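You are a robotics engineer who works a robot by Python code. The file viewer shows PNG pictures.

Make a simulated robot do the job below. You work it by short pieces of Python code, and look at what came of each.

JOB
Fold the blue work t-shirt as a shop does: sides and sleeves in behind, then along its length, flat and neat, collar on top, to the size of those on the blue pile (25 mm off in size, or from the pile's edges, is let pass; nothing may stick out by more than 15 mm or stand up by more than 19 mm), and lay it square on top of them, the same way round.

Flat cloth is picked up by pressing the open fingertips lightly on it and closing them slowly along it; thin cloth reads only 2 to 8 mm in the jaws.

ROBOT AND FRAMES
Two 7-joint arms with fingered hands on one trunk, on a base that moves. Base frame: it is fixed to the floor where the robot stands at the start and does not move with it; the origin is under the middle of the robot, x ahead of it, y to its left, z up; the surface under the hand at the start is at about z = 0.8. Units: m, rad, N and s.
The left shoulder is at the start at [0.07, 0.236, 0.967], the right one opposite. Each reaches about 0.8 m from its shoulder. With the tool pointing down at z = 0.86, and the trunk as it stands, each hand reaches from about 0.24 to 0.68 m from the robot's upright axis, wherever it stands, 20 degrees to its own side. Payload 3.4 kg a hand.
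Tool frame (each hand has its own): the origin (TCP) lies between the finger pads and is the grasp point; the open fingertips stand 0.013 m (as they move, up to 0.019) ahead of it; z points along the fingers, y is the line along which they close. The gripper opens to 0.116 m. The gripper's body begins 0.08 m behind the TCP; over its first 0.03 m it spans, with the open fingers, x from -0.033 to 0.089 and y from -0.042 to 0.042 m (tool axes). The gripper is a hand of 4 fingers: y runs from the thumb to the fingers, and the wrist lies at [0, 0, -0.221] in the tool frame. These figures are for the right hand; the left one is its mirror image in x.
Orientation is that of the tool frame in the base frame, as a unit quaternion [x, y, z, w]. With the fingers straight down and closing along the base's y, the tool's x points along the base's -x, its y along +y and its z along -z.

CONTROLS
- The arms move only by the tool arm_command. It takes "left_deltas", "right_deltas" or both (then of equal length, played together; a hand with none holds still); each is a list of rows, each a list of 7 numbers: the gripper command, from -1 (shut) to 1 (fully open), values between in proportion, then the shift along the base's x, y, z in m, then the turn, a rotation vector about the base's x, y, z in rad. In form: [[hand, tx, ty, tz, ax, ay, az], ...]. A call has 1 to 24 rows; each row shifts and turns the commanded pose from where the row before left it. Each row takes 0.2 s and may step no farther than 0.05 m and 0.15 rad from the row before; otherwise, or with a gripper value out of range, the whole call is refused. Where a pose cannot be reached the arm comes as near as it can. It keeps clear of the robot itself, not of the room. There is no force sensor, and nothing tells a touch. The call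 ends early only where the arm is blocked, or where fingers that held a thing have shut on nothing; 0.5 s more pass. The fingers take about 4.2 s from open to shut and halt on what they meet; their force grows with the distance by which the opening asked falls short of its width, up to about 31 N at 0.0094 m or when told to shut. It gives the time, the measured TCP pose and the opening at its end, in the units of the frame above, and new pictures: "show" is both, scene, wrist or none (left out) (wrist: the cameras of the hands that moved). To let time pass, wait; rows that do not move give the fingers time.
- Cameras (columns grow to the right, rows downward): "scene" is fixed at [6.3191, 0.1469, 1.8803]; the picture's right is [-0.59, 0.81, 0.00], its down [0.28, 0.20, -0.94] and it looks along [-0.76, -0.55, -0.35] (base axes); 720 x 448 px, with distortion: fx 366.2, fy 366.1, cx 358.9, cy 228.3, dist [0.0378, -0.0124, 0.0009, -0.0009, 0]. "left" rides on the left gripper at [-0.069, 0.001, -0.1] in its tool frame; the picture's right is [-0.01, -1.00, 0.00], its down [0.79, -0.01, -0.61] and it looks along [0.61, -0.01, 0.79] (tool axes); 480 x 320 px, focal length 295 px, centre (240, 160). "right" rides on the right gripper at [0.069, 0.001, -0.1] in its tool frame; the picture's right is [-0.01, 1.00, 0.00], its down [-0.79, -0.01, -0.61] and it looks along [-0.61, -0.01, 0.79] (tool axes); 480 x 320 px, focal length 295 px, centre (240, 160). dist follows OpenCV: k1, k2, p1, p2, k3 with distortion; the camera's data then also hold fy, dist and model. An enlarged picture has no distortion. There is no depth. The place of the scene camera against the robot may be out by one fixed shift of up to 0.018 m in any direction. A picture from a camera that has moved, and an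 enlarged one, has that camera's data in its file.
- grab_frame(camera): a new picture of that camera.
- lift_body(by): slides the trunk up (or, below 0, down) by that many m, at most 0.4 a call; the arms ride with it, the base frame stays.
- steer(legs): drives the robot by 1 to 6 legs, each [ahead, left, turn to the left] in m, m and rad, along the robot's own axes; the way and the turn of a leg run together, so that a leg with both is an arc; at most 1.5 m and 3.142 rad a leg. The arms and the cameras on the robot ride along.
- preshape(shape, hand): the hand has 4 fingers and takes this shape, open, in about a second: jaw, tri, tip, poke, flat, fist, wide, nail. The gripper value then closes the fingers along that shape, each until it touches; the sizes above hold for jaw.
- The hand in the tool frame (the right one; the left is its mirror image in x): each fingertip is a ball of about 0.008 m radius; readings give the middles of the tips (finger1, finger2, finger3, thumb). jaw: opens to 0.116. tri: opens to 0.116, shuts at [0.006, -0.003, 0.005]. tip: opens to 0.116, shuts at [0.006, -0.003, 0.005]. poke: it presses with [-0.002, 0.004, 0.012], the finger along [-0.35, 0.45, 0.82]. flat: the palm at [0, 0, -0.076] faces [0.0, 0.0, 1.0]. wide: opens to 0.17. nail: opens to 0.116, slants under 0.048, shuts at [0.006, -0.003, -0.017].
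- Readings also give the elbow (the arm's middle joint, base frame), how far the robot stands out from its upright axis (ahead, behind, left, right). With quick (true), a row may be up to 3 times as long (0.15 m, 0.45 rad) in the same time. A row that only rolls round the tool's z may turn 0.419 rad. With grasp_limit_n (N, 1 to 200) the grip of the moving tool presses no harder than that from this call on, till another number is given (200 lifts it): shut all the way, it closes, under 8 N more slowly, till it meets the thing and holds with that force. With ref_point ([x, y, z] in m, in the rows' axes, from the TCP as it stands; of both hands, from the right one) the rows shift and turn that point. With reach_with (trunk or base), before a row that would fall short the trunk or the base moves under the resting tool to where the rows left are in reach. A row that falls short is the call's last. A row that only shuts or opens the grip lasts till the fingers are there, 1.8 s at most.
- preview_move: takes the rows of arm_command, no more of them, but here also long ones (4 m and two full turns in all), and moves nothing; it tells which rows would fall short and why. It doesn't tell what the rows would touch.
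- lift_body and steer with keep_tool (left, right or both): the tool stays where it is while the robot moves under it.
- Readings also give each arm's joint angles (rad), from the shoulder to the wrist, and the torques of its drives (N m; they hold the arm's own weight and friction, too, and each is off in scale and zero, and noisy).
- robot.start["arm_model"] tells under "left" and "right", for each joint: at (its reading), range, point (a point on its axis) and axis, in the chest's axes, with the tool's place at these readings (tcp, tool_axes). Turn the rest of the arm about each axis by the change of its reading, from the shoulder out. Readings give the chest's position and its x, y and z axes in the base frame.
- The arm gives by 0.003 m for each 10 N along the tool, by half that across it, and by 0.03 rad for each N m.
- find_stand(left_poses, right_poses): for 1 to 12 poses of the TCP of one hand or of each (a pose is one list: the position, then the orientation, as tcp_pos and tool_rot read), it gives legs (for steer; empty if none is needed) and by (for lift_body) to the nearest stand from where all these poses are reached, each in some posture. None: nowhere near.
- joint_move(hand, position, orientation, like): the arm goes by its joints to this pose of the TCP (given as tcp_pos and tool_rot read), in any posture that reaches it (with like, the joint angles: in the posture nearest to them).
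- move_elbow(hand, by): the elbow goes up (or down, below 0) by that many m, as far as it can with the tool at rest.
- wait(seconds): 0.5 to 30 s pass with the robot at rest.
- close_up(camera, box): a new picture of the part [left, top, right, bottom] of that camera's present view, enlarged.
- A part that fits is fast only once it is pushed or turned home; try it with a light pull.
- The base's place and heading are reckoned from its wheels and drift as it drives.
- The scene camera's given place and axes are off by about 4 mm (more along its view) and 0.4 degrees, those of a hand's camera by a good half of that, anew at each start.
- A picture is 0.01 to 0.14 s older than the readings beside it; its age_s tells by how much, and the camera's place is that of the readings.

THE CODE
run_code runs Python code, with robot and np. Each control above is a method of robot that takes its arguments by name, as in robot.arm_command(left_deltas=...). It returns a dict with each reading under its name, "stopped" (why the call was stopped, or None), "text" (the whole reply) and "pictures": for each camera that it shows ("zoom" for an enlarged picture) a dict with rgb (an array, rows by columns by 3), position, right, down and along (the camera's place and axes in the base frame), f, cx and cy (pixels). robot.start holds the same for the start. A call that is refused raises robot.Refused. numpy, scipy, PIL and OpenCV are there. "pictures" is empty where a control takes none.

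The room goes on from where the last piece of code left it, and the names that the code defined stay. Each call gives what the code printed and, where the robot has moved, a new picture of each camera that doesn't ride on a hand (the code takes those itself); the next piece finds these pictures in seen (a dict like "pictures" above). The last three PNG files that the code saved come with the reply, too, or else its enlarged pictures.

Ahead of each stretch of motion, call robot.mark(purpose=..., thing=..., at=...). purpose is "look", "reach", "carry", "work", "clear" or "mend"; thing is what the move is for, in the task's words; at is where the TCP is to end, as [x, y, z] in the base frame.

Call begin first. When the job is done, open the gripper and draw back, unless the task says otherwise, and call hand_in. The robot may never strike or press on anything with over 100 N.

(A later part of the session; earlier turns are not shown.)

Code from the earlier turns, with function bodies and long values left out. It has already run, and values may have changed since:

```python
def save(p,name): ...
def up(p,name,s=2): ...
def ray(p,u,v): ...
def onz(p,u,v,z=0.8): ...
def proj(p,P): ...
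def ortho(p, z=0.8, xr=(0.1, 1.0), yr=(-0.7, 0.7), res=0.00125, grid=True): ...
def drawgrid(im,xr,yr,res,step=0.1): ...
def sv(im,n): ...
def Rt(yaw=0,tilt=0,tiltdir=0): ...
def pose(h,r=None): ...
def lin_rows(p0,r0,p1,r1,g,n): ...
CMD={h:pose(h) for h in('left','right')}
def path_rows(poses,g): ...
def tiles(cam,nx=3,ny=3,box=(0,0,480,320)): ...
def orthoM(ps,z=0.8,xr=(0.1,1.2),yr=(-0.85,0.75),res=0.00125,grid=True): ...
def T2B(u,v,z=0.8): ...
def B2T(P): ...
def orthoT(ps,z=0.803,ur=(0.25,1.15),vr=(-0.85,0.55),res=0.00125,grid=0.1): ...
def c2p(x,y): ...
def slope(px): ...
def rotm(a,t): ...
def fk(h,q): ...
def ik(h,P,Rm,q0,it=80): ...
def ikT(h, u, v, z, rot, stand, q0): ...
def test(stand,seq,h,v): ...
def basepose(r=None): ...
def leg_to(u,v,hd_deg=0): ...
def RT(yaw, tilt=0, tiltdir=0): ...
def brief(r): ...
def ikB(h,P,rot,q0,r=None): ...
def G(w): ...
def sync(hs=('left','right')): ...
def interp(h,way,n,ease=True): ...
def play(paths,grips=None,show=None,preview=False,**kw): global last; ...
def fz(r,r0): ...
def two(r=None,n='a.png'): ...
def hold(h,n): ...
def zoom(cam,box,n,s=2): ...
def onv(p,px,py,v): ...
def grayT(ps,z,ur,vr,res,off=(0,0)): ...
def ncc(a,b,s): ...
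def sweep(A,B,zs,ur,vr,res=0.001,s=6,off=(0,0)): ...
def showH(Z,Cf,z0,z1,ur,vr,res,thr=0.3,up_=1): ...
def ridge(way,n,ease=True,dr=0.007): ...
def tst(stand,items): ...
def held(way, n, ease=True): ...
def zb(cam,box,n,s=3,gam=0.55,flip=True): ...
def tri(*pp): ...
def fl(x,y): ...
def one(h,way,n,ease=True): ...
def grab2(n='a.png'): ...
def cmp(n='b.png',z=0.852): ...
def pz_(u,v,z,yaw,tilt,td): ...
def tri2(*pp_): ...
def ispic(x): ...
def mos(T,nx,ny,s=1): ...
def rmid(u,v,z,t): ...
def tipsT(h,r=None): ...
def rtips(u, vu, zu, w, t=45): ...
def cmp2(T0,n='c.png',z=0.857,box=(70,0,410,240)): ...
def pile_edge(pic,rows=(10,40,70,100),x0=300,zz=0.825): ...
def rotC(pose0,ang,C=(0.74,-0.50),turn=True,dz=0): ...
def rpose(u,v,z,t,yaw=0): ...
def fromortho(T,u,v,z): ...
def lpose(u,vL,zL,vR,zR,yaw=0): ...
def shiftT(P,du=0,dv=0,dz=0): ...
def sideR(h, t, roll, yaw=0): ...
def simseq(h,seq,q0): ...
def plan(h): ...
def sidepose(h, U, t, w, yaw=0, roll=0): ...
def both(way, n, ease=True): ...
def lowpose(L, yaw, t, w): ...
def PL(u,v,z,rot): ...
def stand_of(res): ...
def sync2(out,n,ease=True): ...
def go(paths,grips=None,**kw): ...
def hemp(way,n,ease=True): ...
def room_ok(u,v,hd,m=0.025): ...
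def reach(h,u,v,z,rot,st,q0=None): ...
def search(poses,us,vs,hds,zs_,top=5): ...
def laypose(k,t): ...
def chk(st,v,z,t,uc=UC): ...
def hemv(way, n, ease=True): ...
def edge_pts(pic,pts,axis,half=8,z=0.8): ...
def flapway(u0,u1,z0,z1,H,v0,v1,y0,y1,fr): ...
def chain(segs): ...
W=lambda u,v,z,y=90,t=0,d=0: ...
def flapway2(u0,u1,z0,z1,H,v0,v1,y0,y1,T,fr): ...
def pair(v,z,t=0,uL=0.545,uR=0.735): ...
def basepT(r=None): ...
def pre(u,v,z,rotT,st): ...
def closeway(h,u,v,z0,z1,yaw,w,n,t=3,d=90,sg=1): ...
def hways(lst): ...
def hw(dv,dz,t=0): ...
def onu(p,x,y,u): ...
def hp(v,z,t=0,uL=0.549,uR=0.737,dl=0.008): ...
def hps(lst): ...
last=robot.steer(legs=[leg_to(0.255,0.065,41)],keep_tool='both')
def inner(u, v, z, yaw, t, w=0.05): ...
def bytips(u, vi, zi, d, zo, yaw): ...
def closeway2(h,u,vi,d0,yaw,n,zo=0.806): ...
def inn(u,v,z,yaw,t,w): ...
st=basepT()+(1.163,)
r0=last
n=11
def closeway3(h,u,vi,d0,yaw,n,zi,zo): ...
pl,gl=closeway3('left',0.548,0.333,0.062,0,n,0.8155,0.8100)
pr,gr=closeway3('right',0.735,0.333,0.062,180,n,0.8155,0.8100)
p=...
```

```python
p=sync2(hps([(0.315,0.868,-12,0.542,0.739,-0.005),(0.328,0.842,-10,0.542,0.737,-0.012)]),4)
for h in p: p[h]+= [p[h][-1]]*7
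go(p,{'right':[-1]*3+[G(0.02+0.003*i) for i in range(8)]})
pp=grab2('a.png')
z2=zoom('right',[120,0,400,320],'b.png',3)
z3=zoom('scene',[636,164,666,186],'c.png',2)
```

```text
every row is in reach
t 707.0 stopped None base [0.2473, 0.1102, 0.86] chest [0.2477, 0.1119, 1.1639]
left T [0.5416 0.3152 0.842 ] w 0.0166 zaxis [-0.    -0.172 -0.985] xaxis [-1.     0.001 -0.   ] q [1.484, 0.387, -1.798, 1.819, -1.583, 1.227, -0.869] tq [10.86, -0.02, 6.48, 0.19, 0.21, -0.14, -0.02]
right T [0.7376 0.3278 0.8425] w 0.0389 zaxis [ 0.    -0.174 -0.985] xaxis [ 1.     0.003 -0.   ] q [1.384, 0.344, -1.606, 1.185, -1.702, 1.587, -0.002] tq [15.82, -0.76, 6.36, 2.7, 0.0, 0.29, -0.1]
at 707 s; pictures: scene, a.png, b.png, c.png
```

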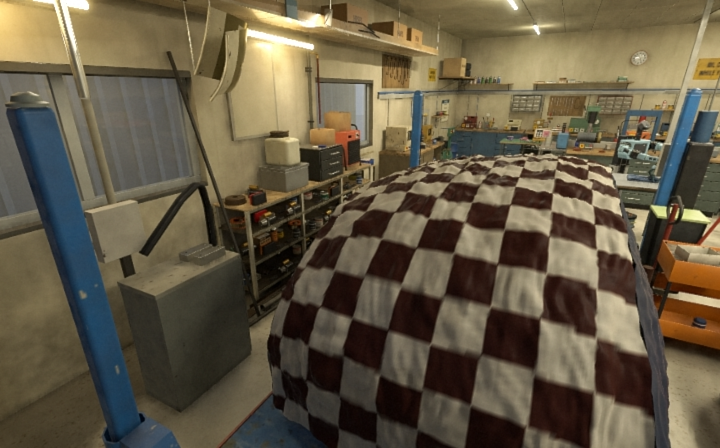

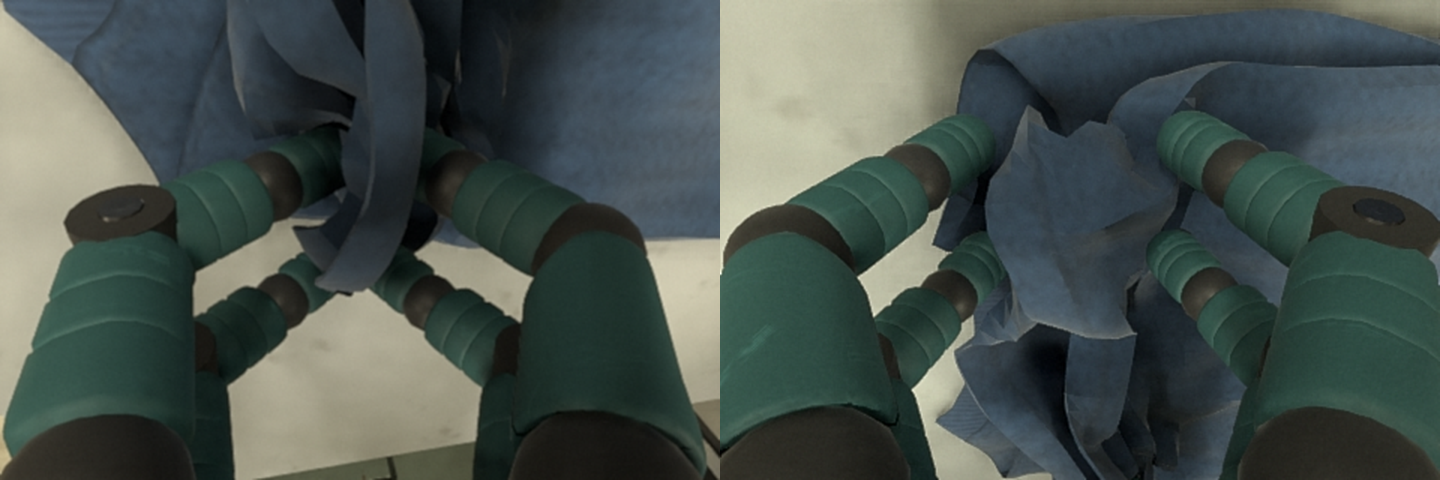

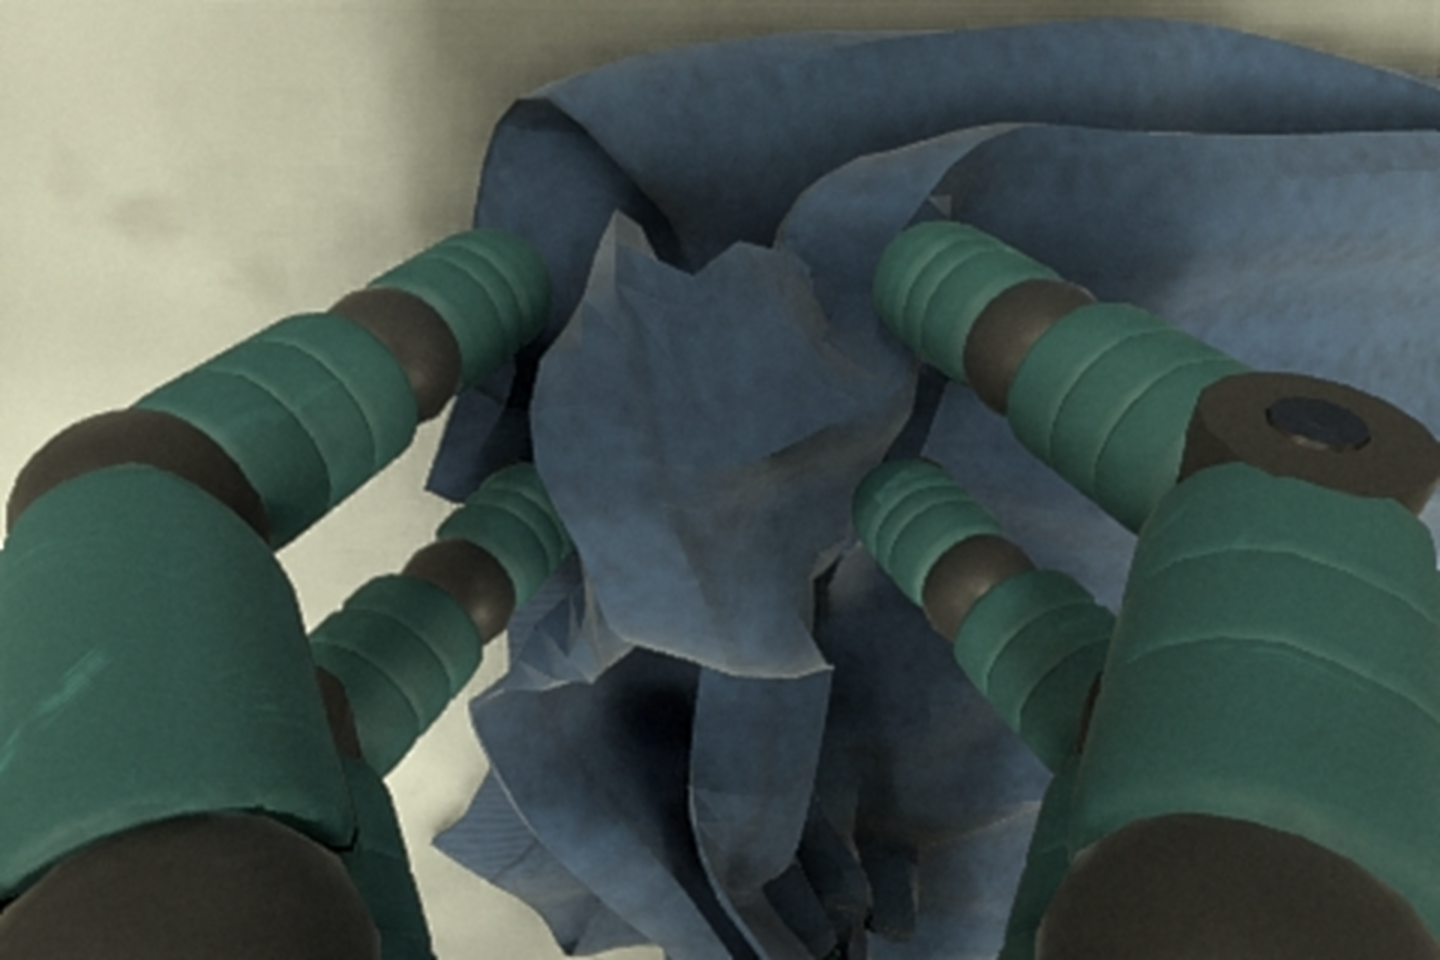

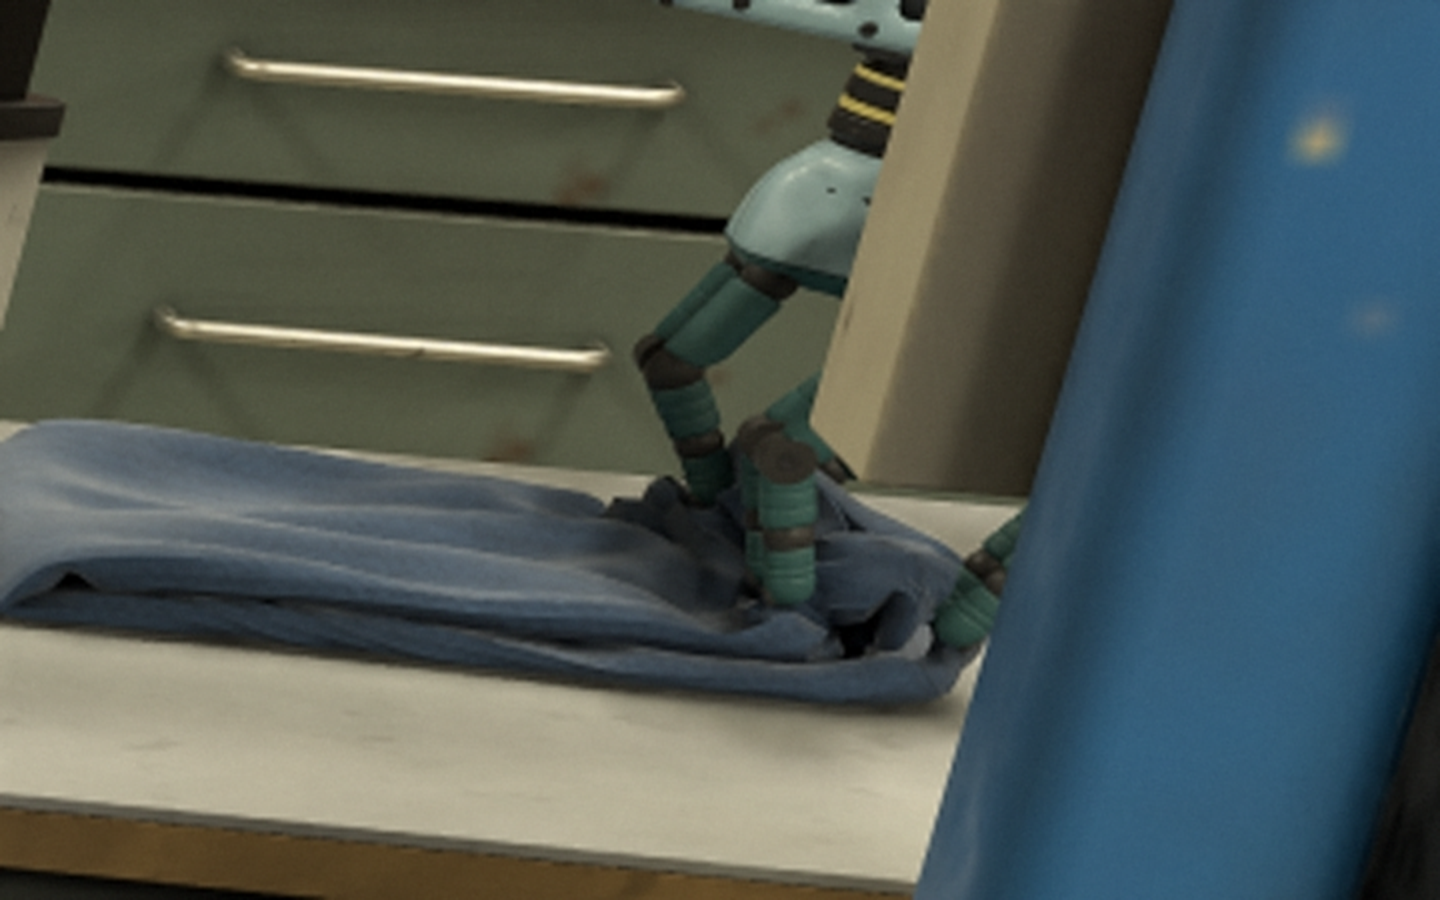

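```python
pr=[CMD['right']];g=[]
for i in range(1,9):
    x=min(1,i/6); d=0.055+0.028*x
    pr.append(bytips(0.737,0.298,0.842-0.008*x,d,0.8325+0.016*x,180)); g.append(G(0.039+0.028*min(1,(i+1)/6)))
go({'right':pr},{'right':g})
print(tipsT('right'))
pp=grab2('a.png')
z2=zoom('right',[120,0,400,320],'b.png',3)
z3=zoom('scene',[636,164,666,186],'c.png',2)
```

```text
every row is in reach
t 708.7 stopped None base [0.2473, 0.1102, 0.86] chest [0.2478, 0.1114, 1.164]
left T [0.5418 0.315  0.842 ] w 0.0166 zaxis [-0.    -0.172 -0.985] xaxis [-1.     0.001 -0.   ] q [1.484, 0.387, -1.798, 1.817, -1.583, 1.227, -0.869] tq [11.05, -0.48, 6.35, -0.29, 0.2, -0.14, -0.02]
right T [0.7373 0.3384 0.8464] w 0.0684 zaxis [ 0.002  0.174 -0.985] xaxis [1.    0.003 0.002] q [1.323, 0.606, -1.534, 1.527, -1.787, 1.283, 0.077] tq [13.89, 0.0, 7.36, 3.51, -0.01, -0.25, -0.14]
[[0.7571 0.2988 0.8334]
 [0.7179 0.2991 0.8352]
 [0.7182 0.3799 0.8486]
 [0.7547 0.3805 0.848 ]]
at 709 s; pictures: scene, a.png, b.png, c.png
```

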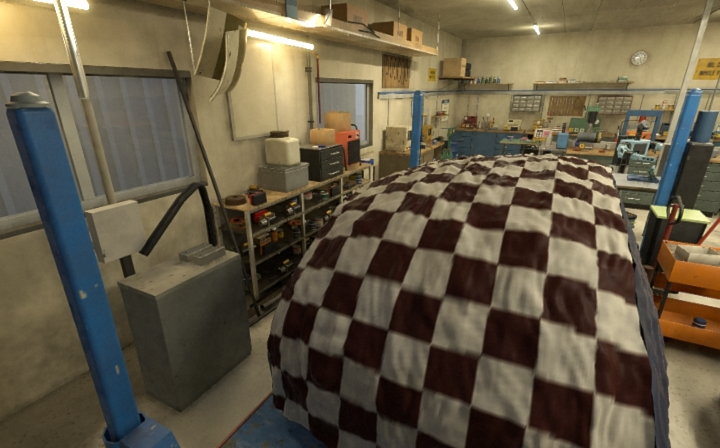

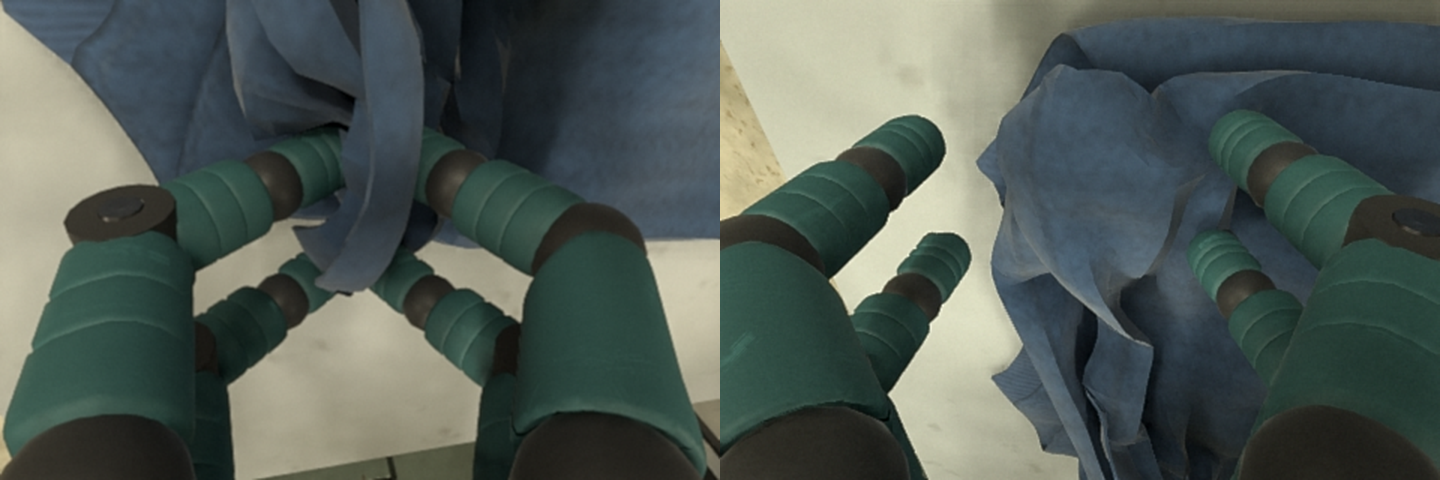

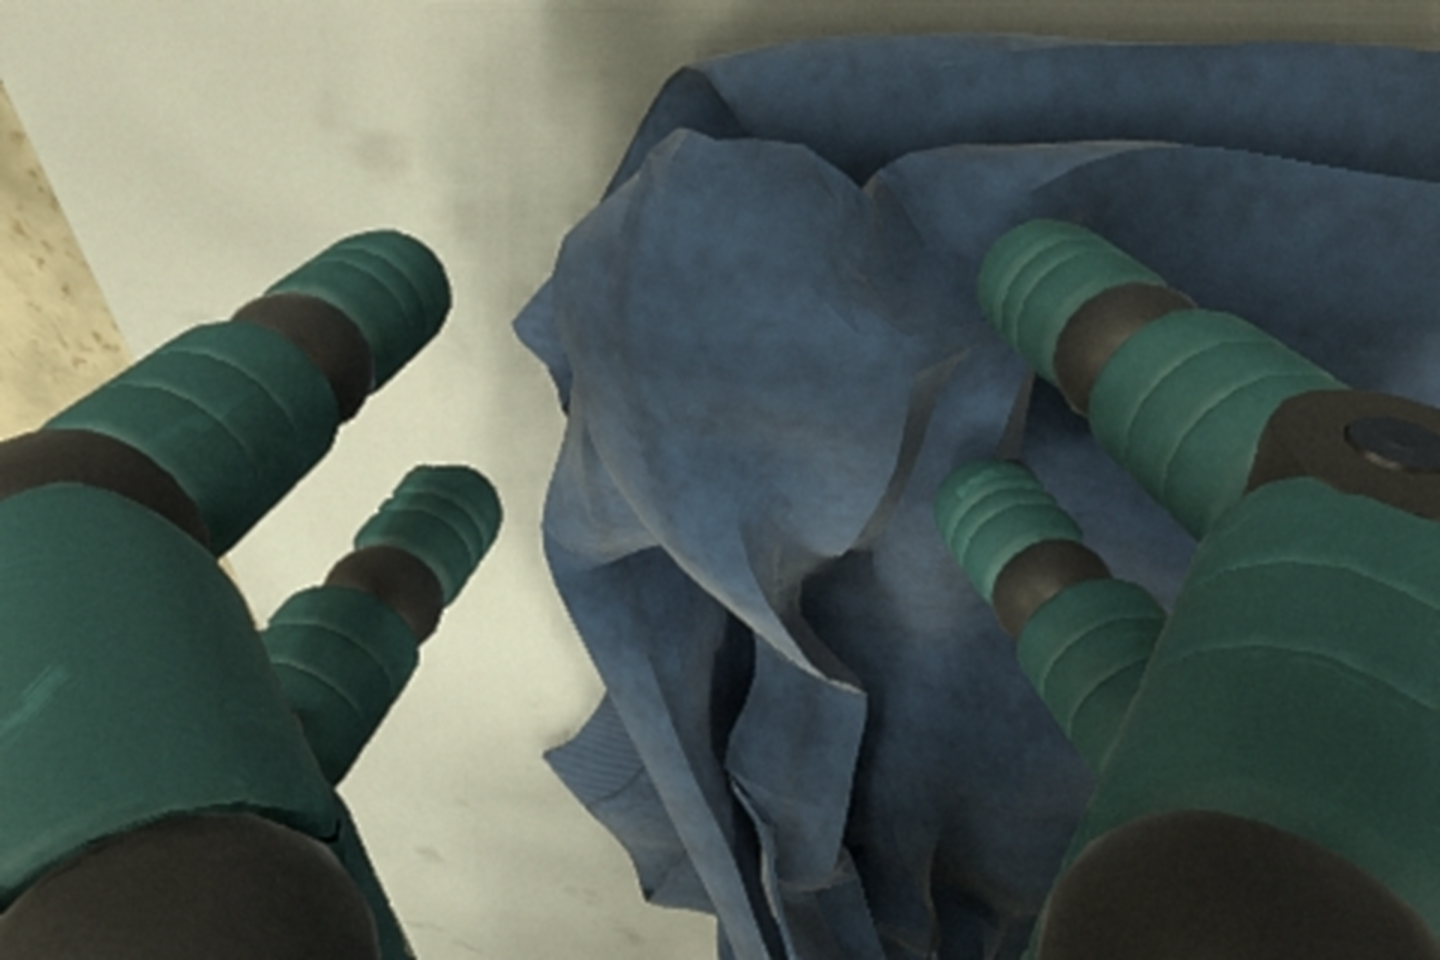

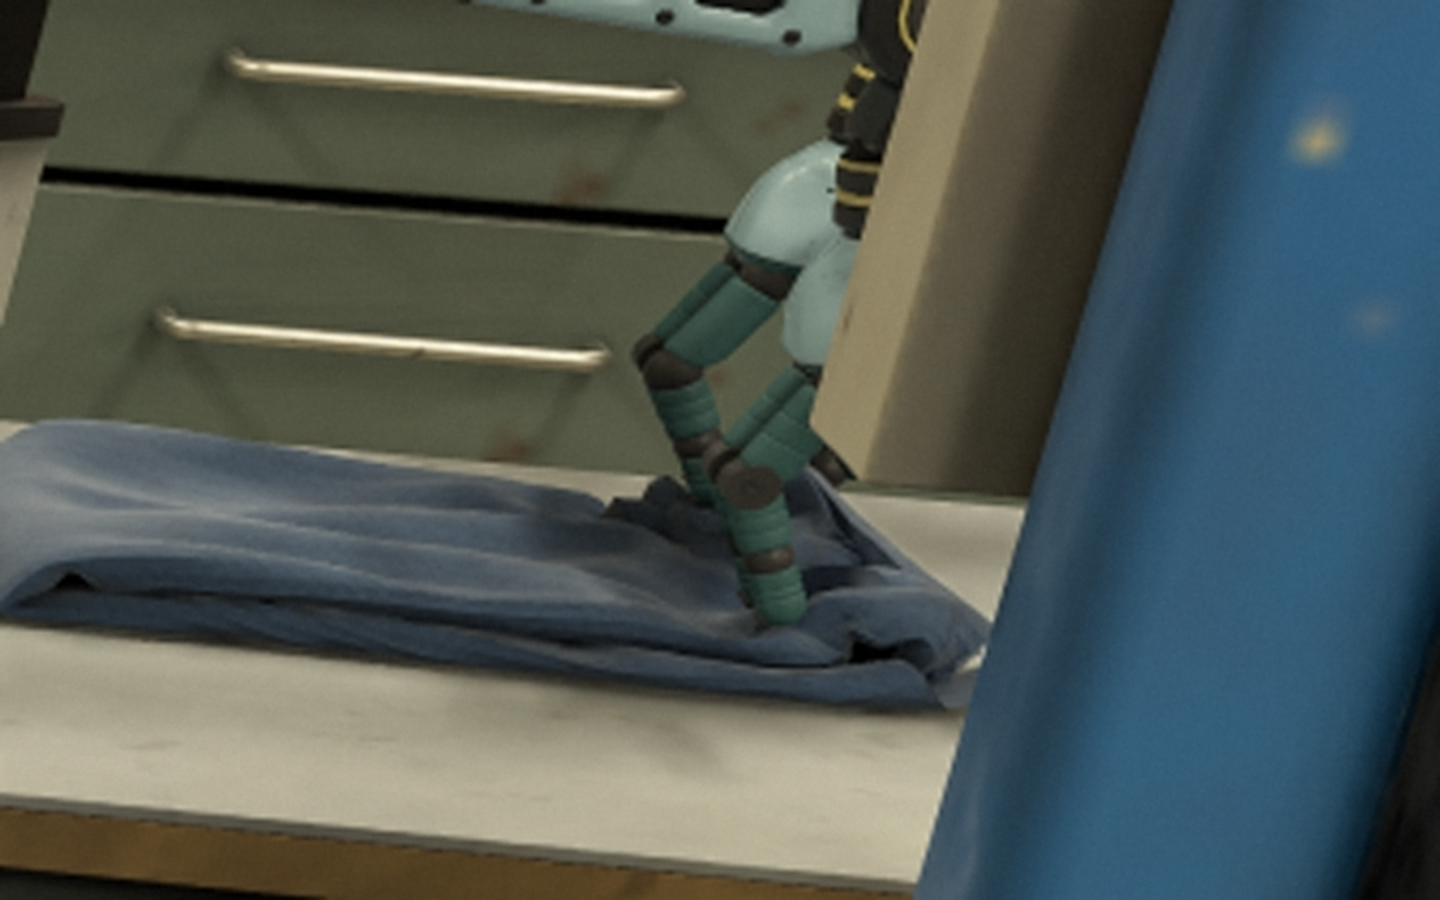

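```python
pr=sync2({'right':[bytips(0.737,0.301,0.826,0.084,0.821,180)]},3)['right']; g=[G(0.068)]*3
for i in range(1,15):
    d=max(0.023,0.084-0.0055*max(0,i-1.5))
    pr.append(bytips(0.737,0.301+0.25*(0.084-d),0.825,d,0.8215,180)); g.append(G(max(0,0.068-0.0055*i)))
if go({'right':pr},{'right':g}):
    p=sync2(hps([(0.305,0.87,-10,0.542,0.739,-0.005),(0.26,0.925,-10,0.540,0.742,0)]),5)
    go(p)
pp=grab2('a.png')
zs_=zoom('scene',[606,150,676,194],'c.png',2)
```

```text
every row is in reach
t 712.3 stopped None base [0.2473, 0.1102, 0.86] chest [0.2476, 0.1121, 1.164]
left T [0.5417 0.3153 0.8419] w 0.0166 zaxis [-0.    -0.172 -0.985] xaxis [-1.     0.001 -0.   ] q [1.484, 0.387, -1.798, 1.819, -1.583, 1.227, -0.869] tq [10.81, 0.06, 6.61, 0.7, 0.2, -0.14, -0.03]
right T [0.7372 0.3289 0.8283] w 0.0144 zaxis [-0.002 -0.152 -0.988] xaxis [ 1.     0.003 -0.003] q [1.356, 0.353, -1.607, 1.187, -1.717, 1.545, -0.005] tq [15.97, -1.03, 5.82, 2.47, 0.07, 0.42, -0.12]
every row is in reach
t 713.9 stopped None base [0.2473, 0.1102, 0.86] chest [0.2479, 0.1114, 1.1639]
left T [0.5392 0.2589 0.9252] w 0.0166 zaxis [ 0.    -0.17  -0.985] xaxis [-1.    -0.001 -0.   ] q [1.606, 0.29, -1.662, 1.909, -1.461, 1.351, -0.688] tq [10.22, -0.68, 6.97, -0.77, 0.24, -0.13, -0.03]
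right T [0.7423 0.2601 0.9251] w 0.0144 zaxis [-0.002 -0.176 -0.984] xaxis [ 1.     0.003 -0.003] q [1.497, 0.635, -1.532, 1.573, -1.616, 1.74, 0.08] tq [15.09, -0.95, 7.16, 1.97, 0.09, 0.4, -0.13]
at 714 s; pictures: scene, a.png, c.png
```

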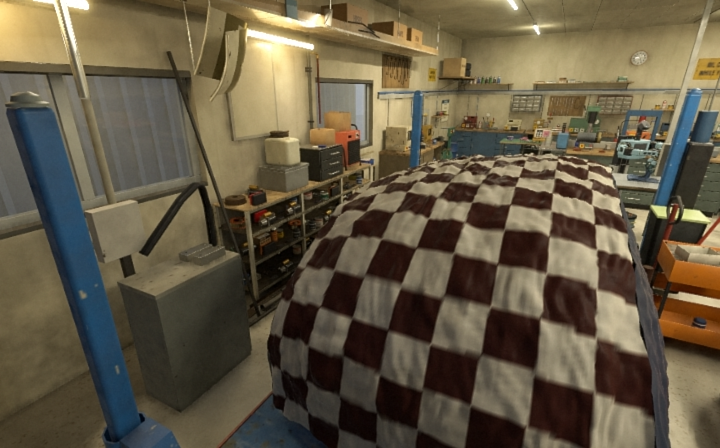

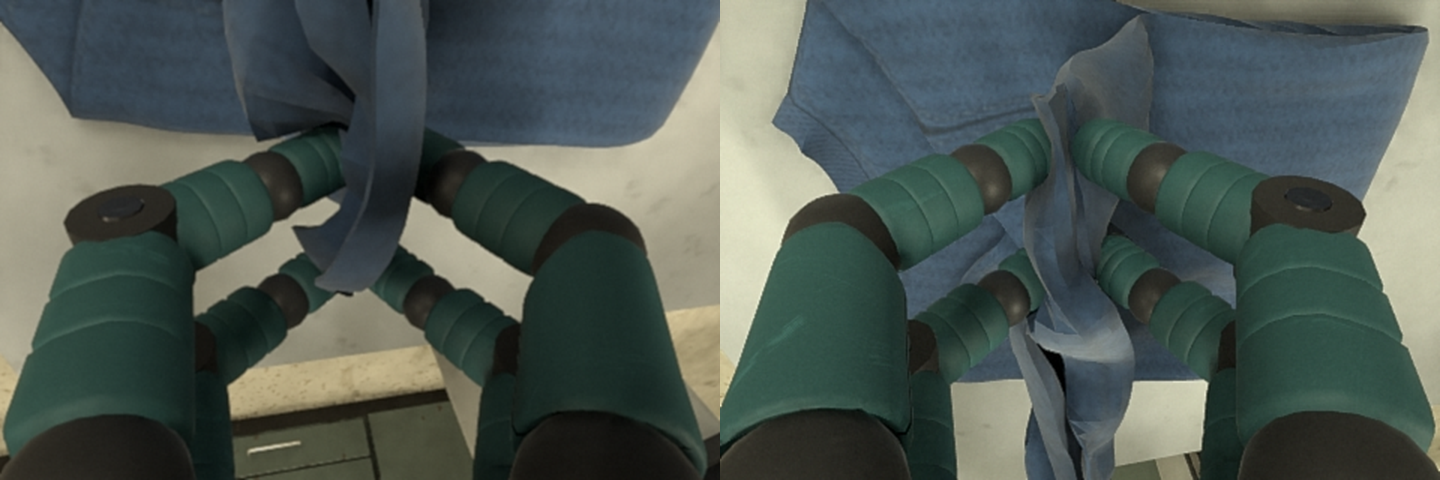

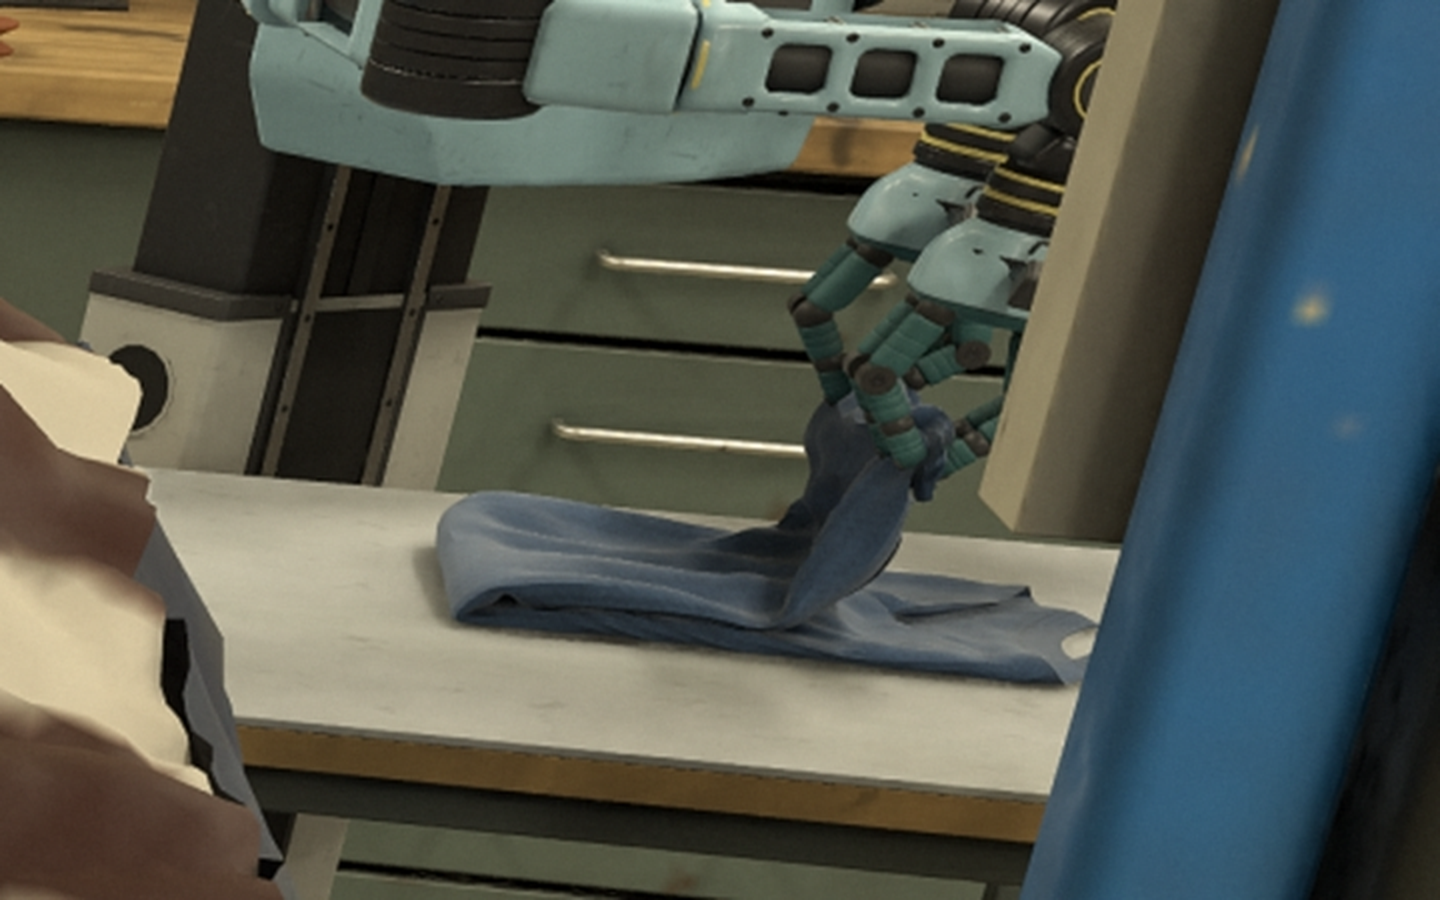

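```python
def hq(vl,zl,vr_,zr,t,uL=0.540,uR=0.742):
    return {'left':W(uL,vl,zl,0,t,90),'right':W(uR,vr_,zr,180,t,90)}
def hqs(lst):
    ws=[hq(*x) for x in lst]; return {h:[w[h] for w in ws] for h in('left','right')}
p=sync2(hqs([(0.20,1.005,0.195,0.99,-5),(0.135,1.07,0.13,1.05,0)]),7)
if go(p):
    bu,bv,bh=basepT()
    last=robot.steer(legs=[leg_to(bu,bv-0.135,bh)]); sync(); brief(last)
    if not last['stopped']:
        last=robot.steer(legs=[leg_to(0.255,-0.24,35)],keep_tool='both'); sync(); brief(last); print(basepT())
pp=grab2('a.png')
zs_=zoom('scene',[596,140,686,196],'c.png',2)
```

```text
every row is in reach
t 717.1 stopped None base [0.2473, 0.1102, 0.86] chest [0.2483, 0.1099, 1.1627]
left T [0.5396 0.1334 1.07  ] w 0.0166 zaxis [ 0.002 -0.    -1.   ] xaxis [-1.    -0.    -0.002] q [1.948, -0.183, -1.405, 1.651, -1.199, 1.628, -0.412] tq [7.99, 3.14, 6.68, -2.53, 0.06, -0.09, -0.03]
right T [0.7426 0.1305 1.0503] w 0.014 zaxis [-0.002 -0.006 -1.   ] xaxis [ 1.     0.005 -0.002] q [1.651, 1.189, -1.299, 2.044, -1.381, 1.869, 0.031] tq [10.1, -1.63, 6.73, 0.58, -0.01, 0.07, -0.06]
t 718.8 stopped None base [0.2599, -0.0283, 0.86] chest [0.2652, -0.0274, 1.1627]
left T [ 0.5371 -0.0046  1.0702] w 0.0166 zaxis [ 0.002  0.004 -1.   ] xaxis [-1.    -0.003 -0.002] q [1.948, -0.185, -1.405, 1.649, -1.199, 1.628, -0.412] tq [7.62, 3.63, 6.33, -2.17, 0.0, -0.07, -0.08]
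right T [ 0.7398 -0.0072  1.0501] w 0.014 zaxis [ 0.     0.002 -1.   ] xaxis [1.    0.005 0.   ] q [1.649, 1.196, -1.299, 2.051, -1.382, 1.862, 0.03] tq [9.85, -1.77, 6.4, 0.64, -0.14, 0.08, -0.05]
t 723.0 stopped None base [0.2857, -0.2012, 0.755] chest [0.289, -0.1945, 1.1627]
left T [0.5343 0.0025 1.07  ] w 0.0166 zaxis [ 0.  0. -1.] xaxis [-1.    -0.007 -0.   ] q [1.847, 0.452, -1.428, 1.929, -1.248, 1.724, -0.66] tq [10.49, 0.58, 6.45, -1.55, 0.1, 0.03, 0.02]
right T [0.7374 0.0016 1.0505] w 0.014 zaxis [-0.002  0.    -1.   ] xaxis [ 1.     0.015 -0.002] q [1.681, 0.368, -1.377, 1.311, -1.531, 1.819, -0.014] tq [16.08, -0.03, 6.97, 2.29, -0.03, 0.0, -0.06]
(np.float64(0.25491795932630146), np.float64(-0.23900369037509467), np.float64(35.25831353237716))
at 723 s; pictures: scene, a.png, c.png
```

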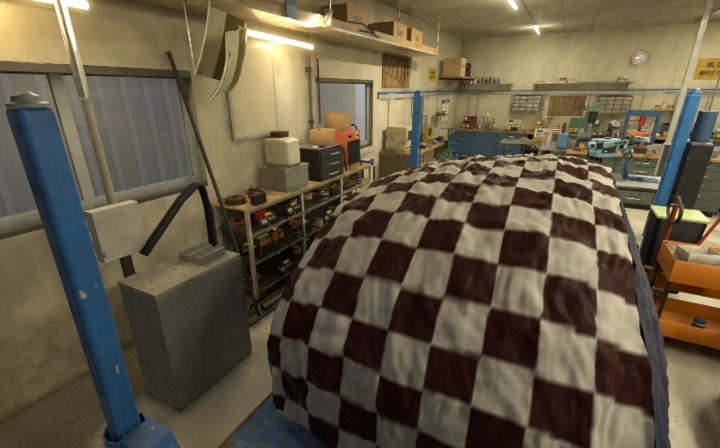

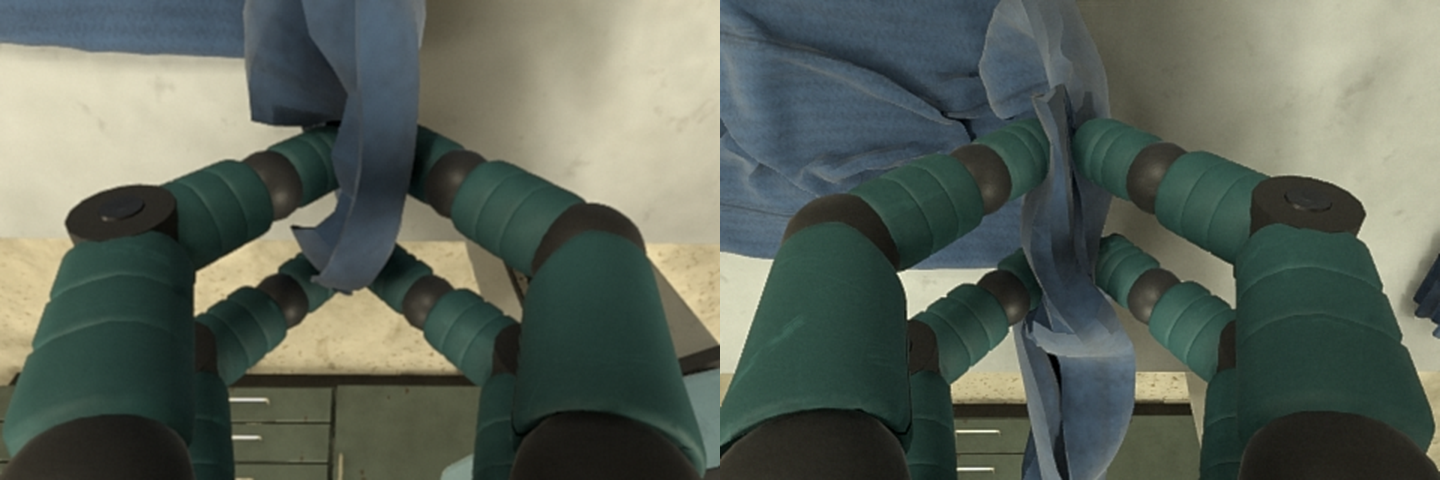

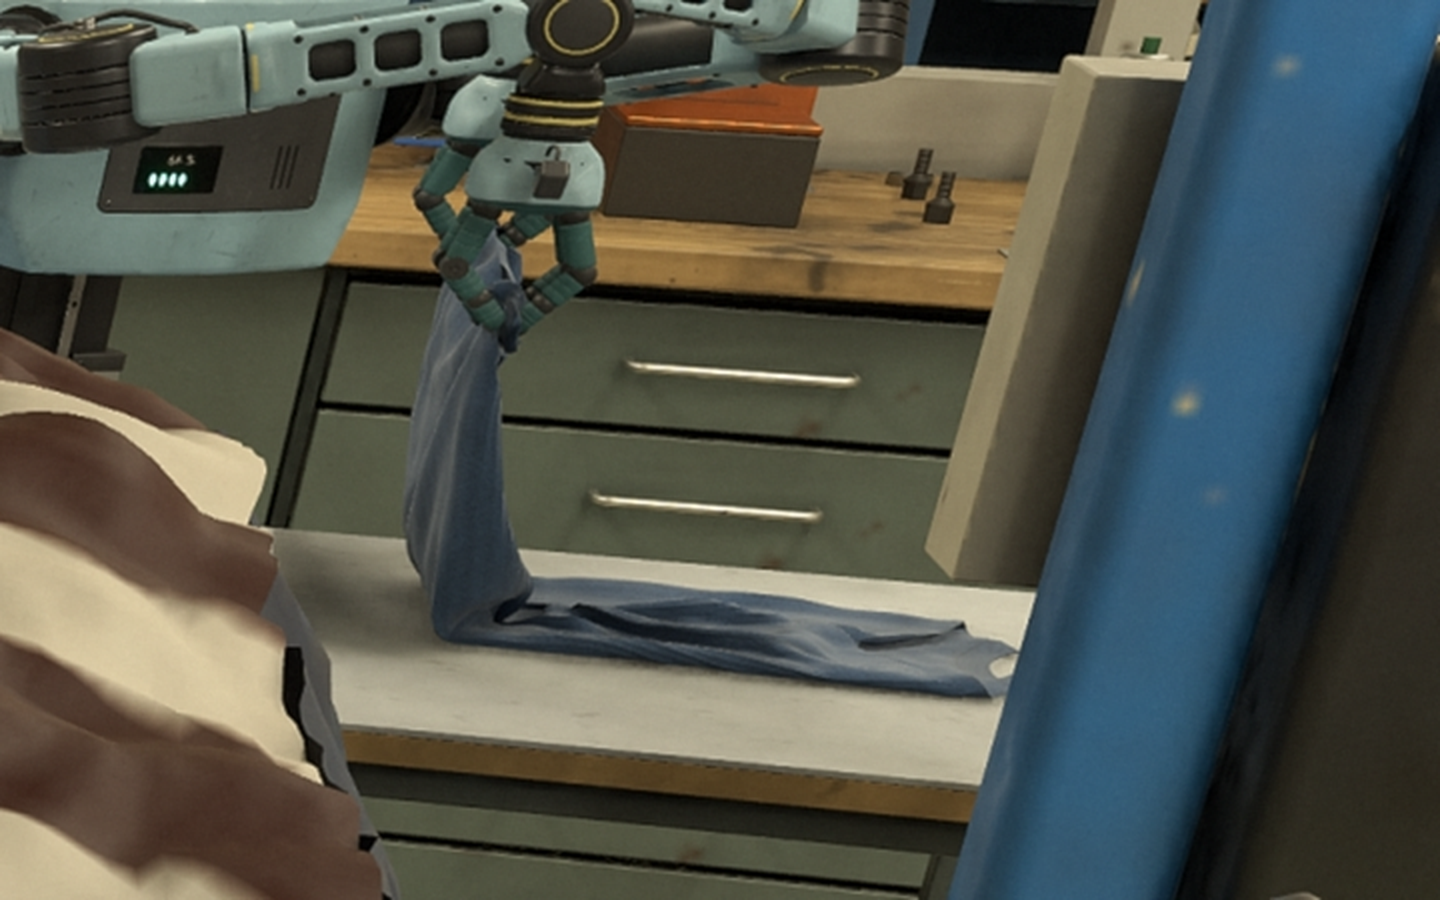

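```python
p=sync2(hqs([(-0.085,0.995,-0.08,0.98,5,0.538,0.744),(-0.175,0.90,-0.16,0.89,10,0.538,0.746),(-0.243,0.824,-0.218,0.824,12,0.538,0.746)]),11)
go(p)
pp=grab2('a.png')
zs_=zoom('scene',[596,140,686,196],'c.png',2)
```

```text
left hand would fall short: row 10, 11 (row 10: the arm would meet the robot's body; short by 0.018 m and 0.0 rad; no clear posture reaches the last pose from here; it does with the base -0.071 m ahead and -0.071 to the left; it does with the tool turned by [-0.262, -0.035, 0.0] rad about the base axes; with reach_with the robot looks for a place from which the rows are in reach)
at 723 s; pictures: scene, a.png, c.png
```

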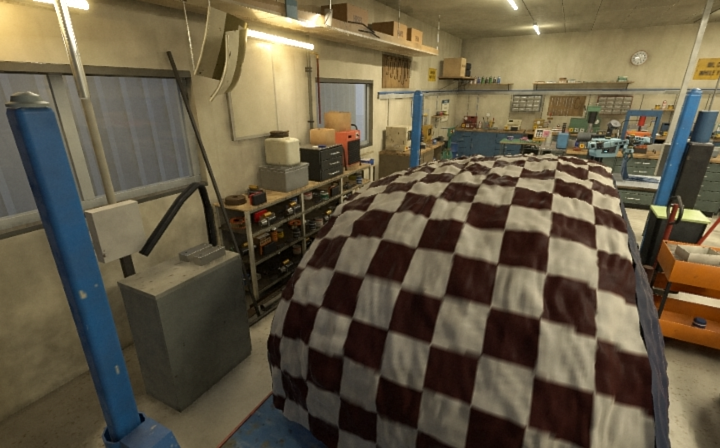

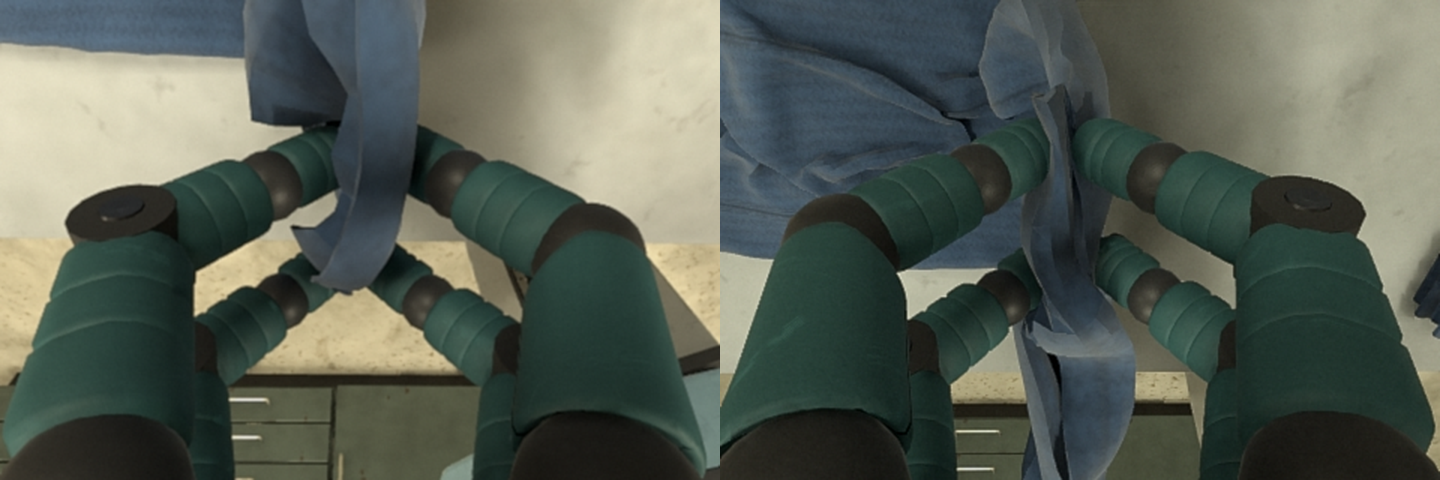

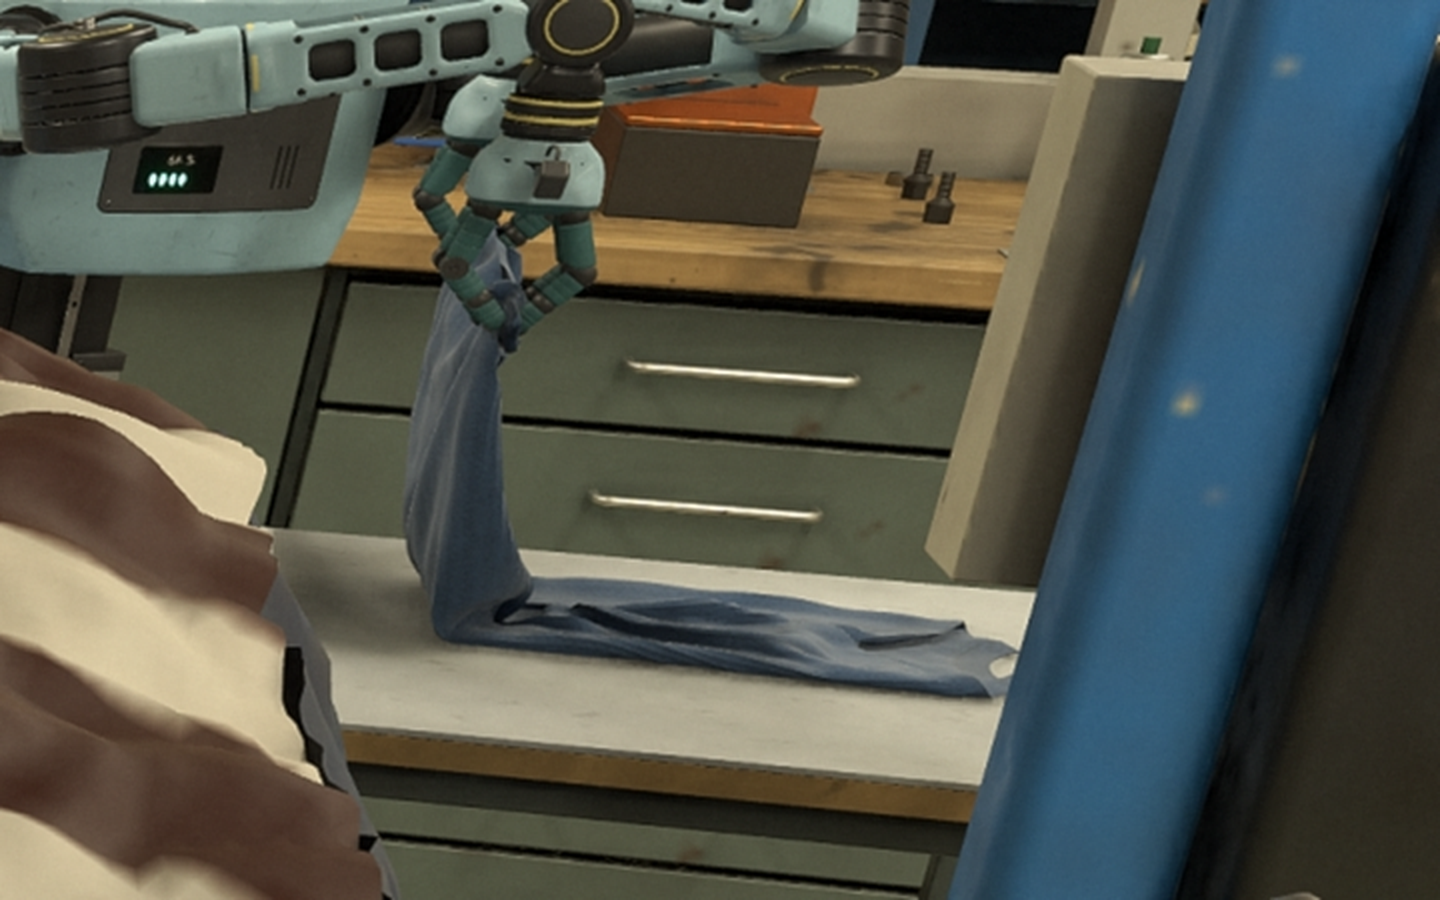

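```python
p=sync2(hqs([(-0.085,0.995,-0.08,0.98,5,0.538,0.744),(-0.175,0.90,-0.16,0.89,8,0.538,0.746)]),8)
if go(p):
    last=robot.steer(legs=[leg_to(0.235,-0.345,34)],keep_tool='both'); sync(); brief(last); print(basepT())
    p=sync2(hqs([(-0.243,0.824,-0.218,0.824,10,0.538,0.746)]),5)
    go(p,reach_with='trunk')
pp=grab2('a.png')
zs_=zoom('scene',[596,140,686,196],'c.png',2)
```

```text
every row is in reach
t 725.2 stopped None base [0.2856, -0.2011, 0.755] chest [0.2895, -0.1965, 1.1627]
left T [ 0.5384 -0.1759  0.8998] w 0.0166 zaxis [ 0.002  0.142 -0.99 ] xaxis [-1.    -0.003 -0.002] q [1.667, -0.227, -1.751, 1.745, -1.548, 1.496, -0.218] tq [8.0, 1.27, 6.81, -0.72, -0.02, 0.0, 0.01]
right T [ 0.7457 -0.1607  0.8899] w 0.014 zaxis [-0.    0.14 -0.99] xaxis [ 1.     0.001 -0.   ] q [1.304, 1.107, -1.435, 2.023, -1.719, 1.388, -0.045] tq [10.16, 1.33, 7.06, 3.06, 0.02, -0.07, -0.09]
t 728.1 stopped None base [0.2802, -0.3045, 0.734] chest [0.2829, -0.3015, 1.1627]
left T [ 0.5372 -0.1748  0.8994] w 0.0166 zaxis [-0.     0.138 -0.99 ] xaxis [-1.     0.003  0.001] q [1.693, 0.115, -1.796, 1.874, -1.578, 1.459, -0.415] tq [10.58, -0.28, 6.39, -0.37, 0.03, 0.08, -0.03]
right T [ 0.745  -0.1599  0.89  ] w 0.014 zaxis [ 0.002  0.14  -0.99 ] xaxis [ 1.    -0.005  0.001] q [1.347, 0.674, -1.435, 1.607, -1.742, 1.433, -0.054] tq [14.39, 0.22, 7.59, 3.47, -0.07, -0.17, -0.04]
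(np.float64(0.2350949036190481), np.float64(-0.3405329298208185), np.float64(34.055102162602424))
every row is in reach
t 729.7 stopped None base [0.2803, -0.3044, 0.734] chest [0.2822, -0.3025, 1.1628]
left T [ 0.5375 -0.2433  0.8242] w 0.0166 zaxis [ 0.004  0.173 -0.985] xaxis [-1.    -0.003 -0.004] q [1.545, -0.175, -1.92, 1.672, -1.693, 1.395, -0.284] tq [8.45, -0.52, 6.11, 0.01, 0.04, -0.11, 0.04]
right T [ 0.7455 -0.2174  0.8255] w 0.014 zaxis [ 0.002  0.174 -0.985] xaxis [ 1.    -0.003  0.002] q [1.204, 0.874, -1.475, 1.745, -1.82, 1.255, -0.099] tq [10.2, 1.69, 5.87, 2.79, -0.02, 0.21, -0.17]
at 730 s; pictures: scene, a.png, c.png
```

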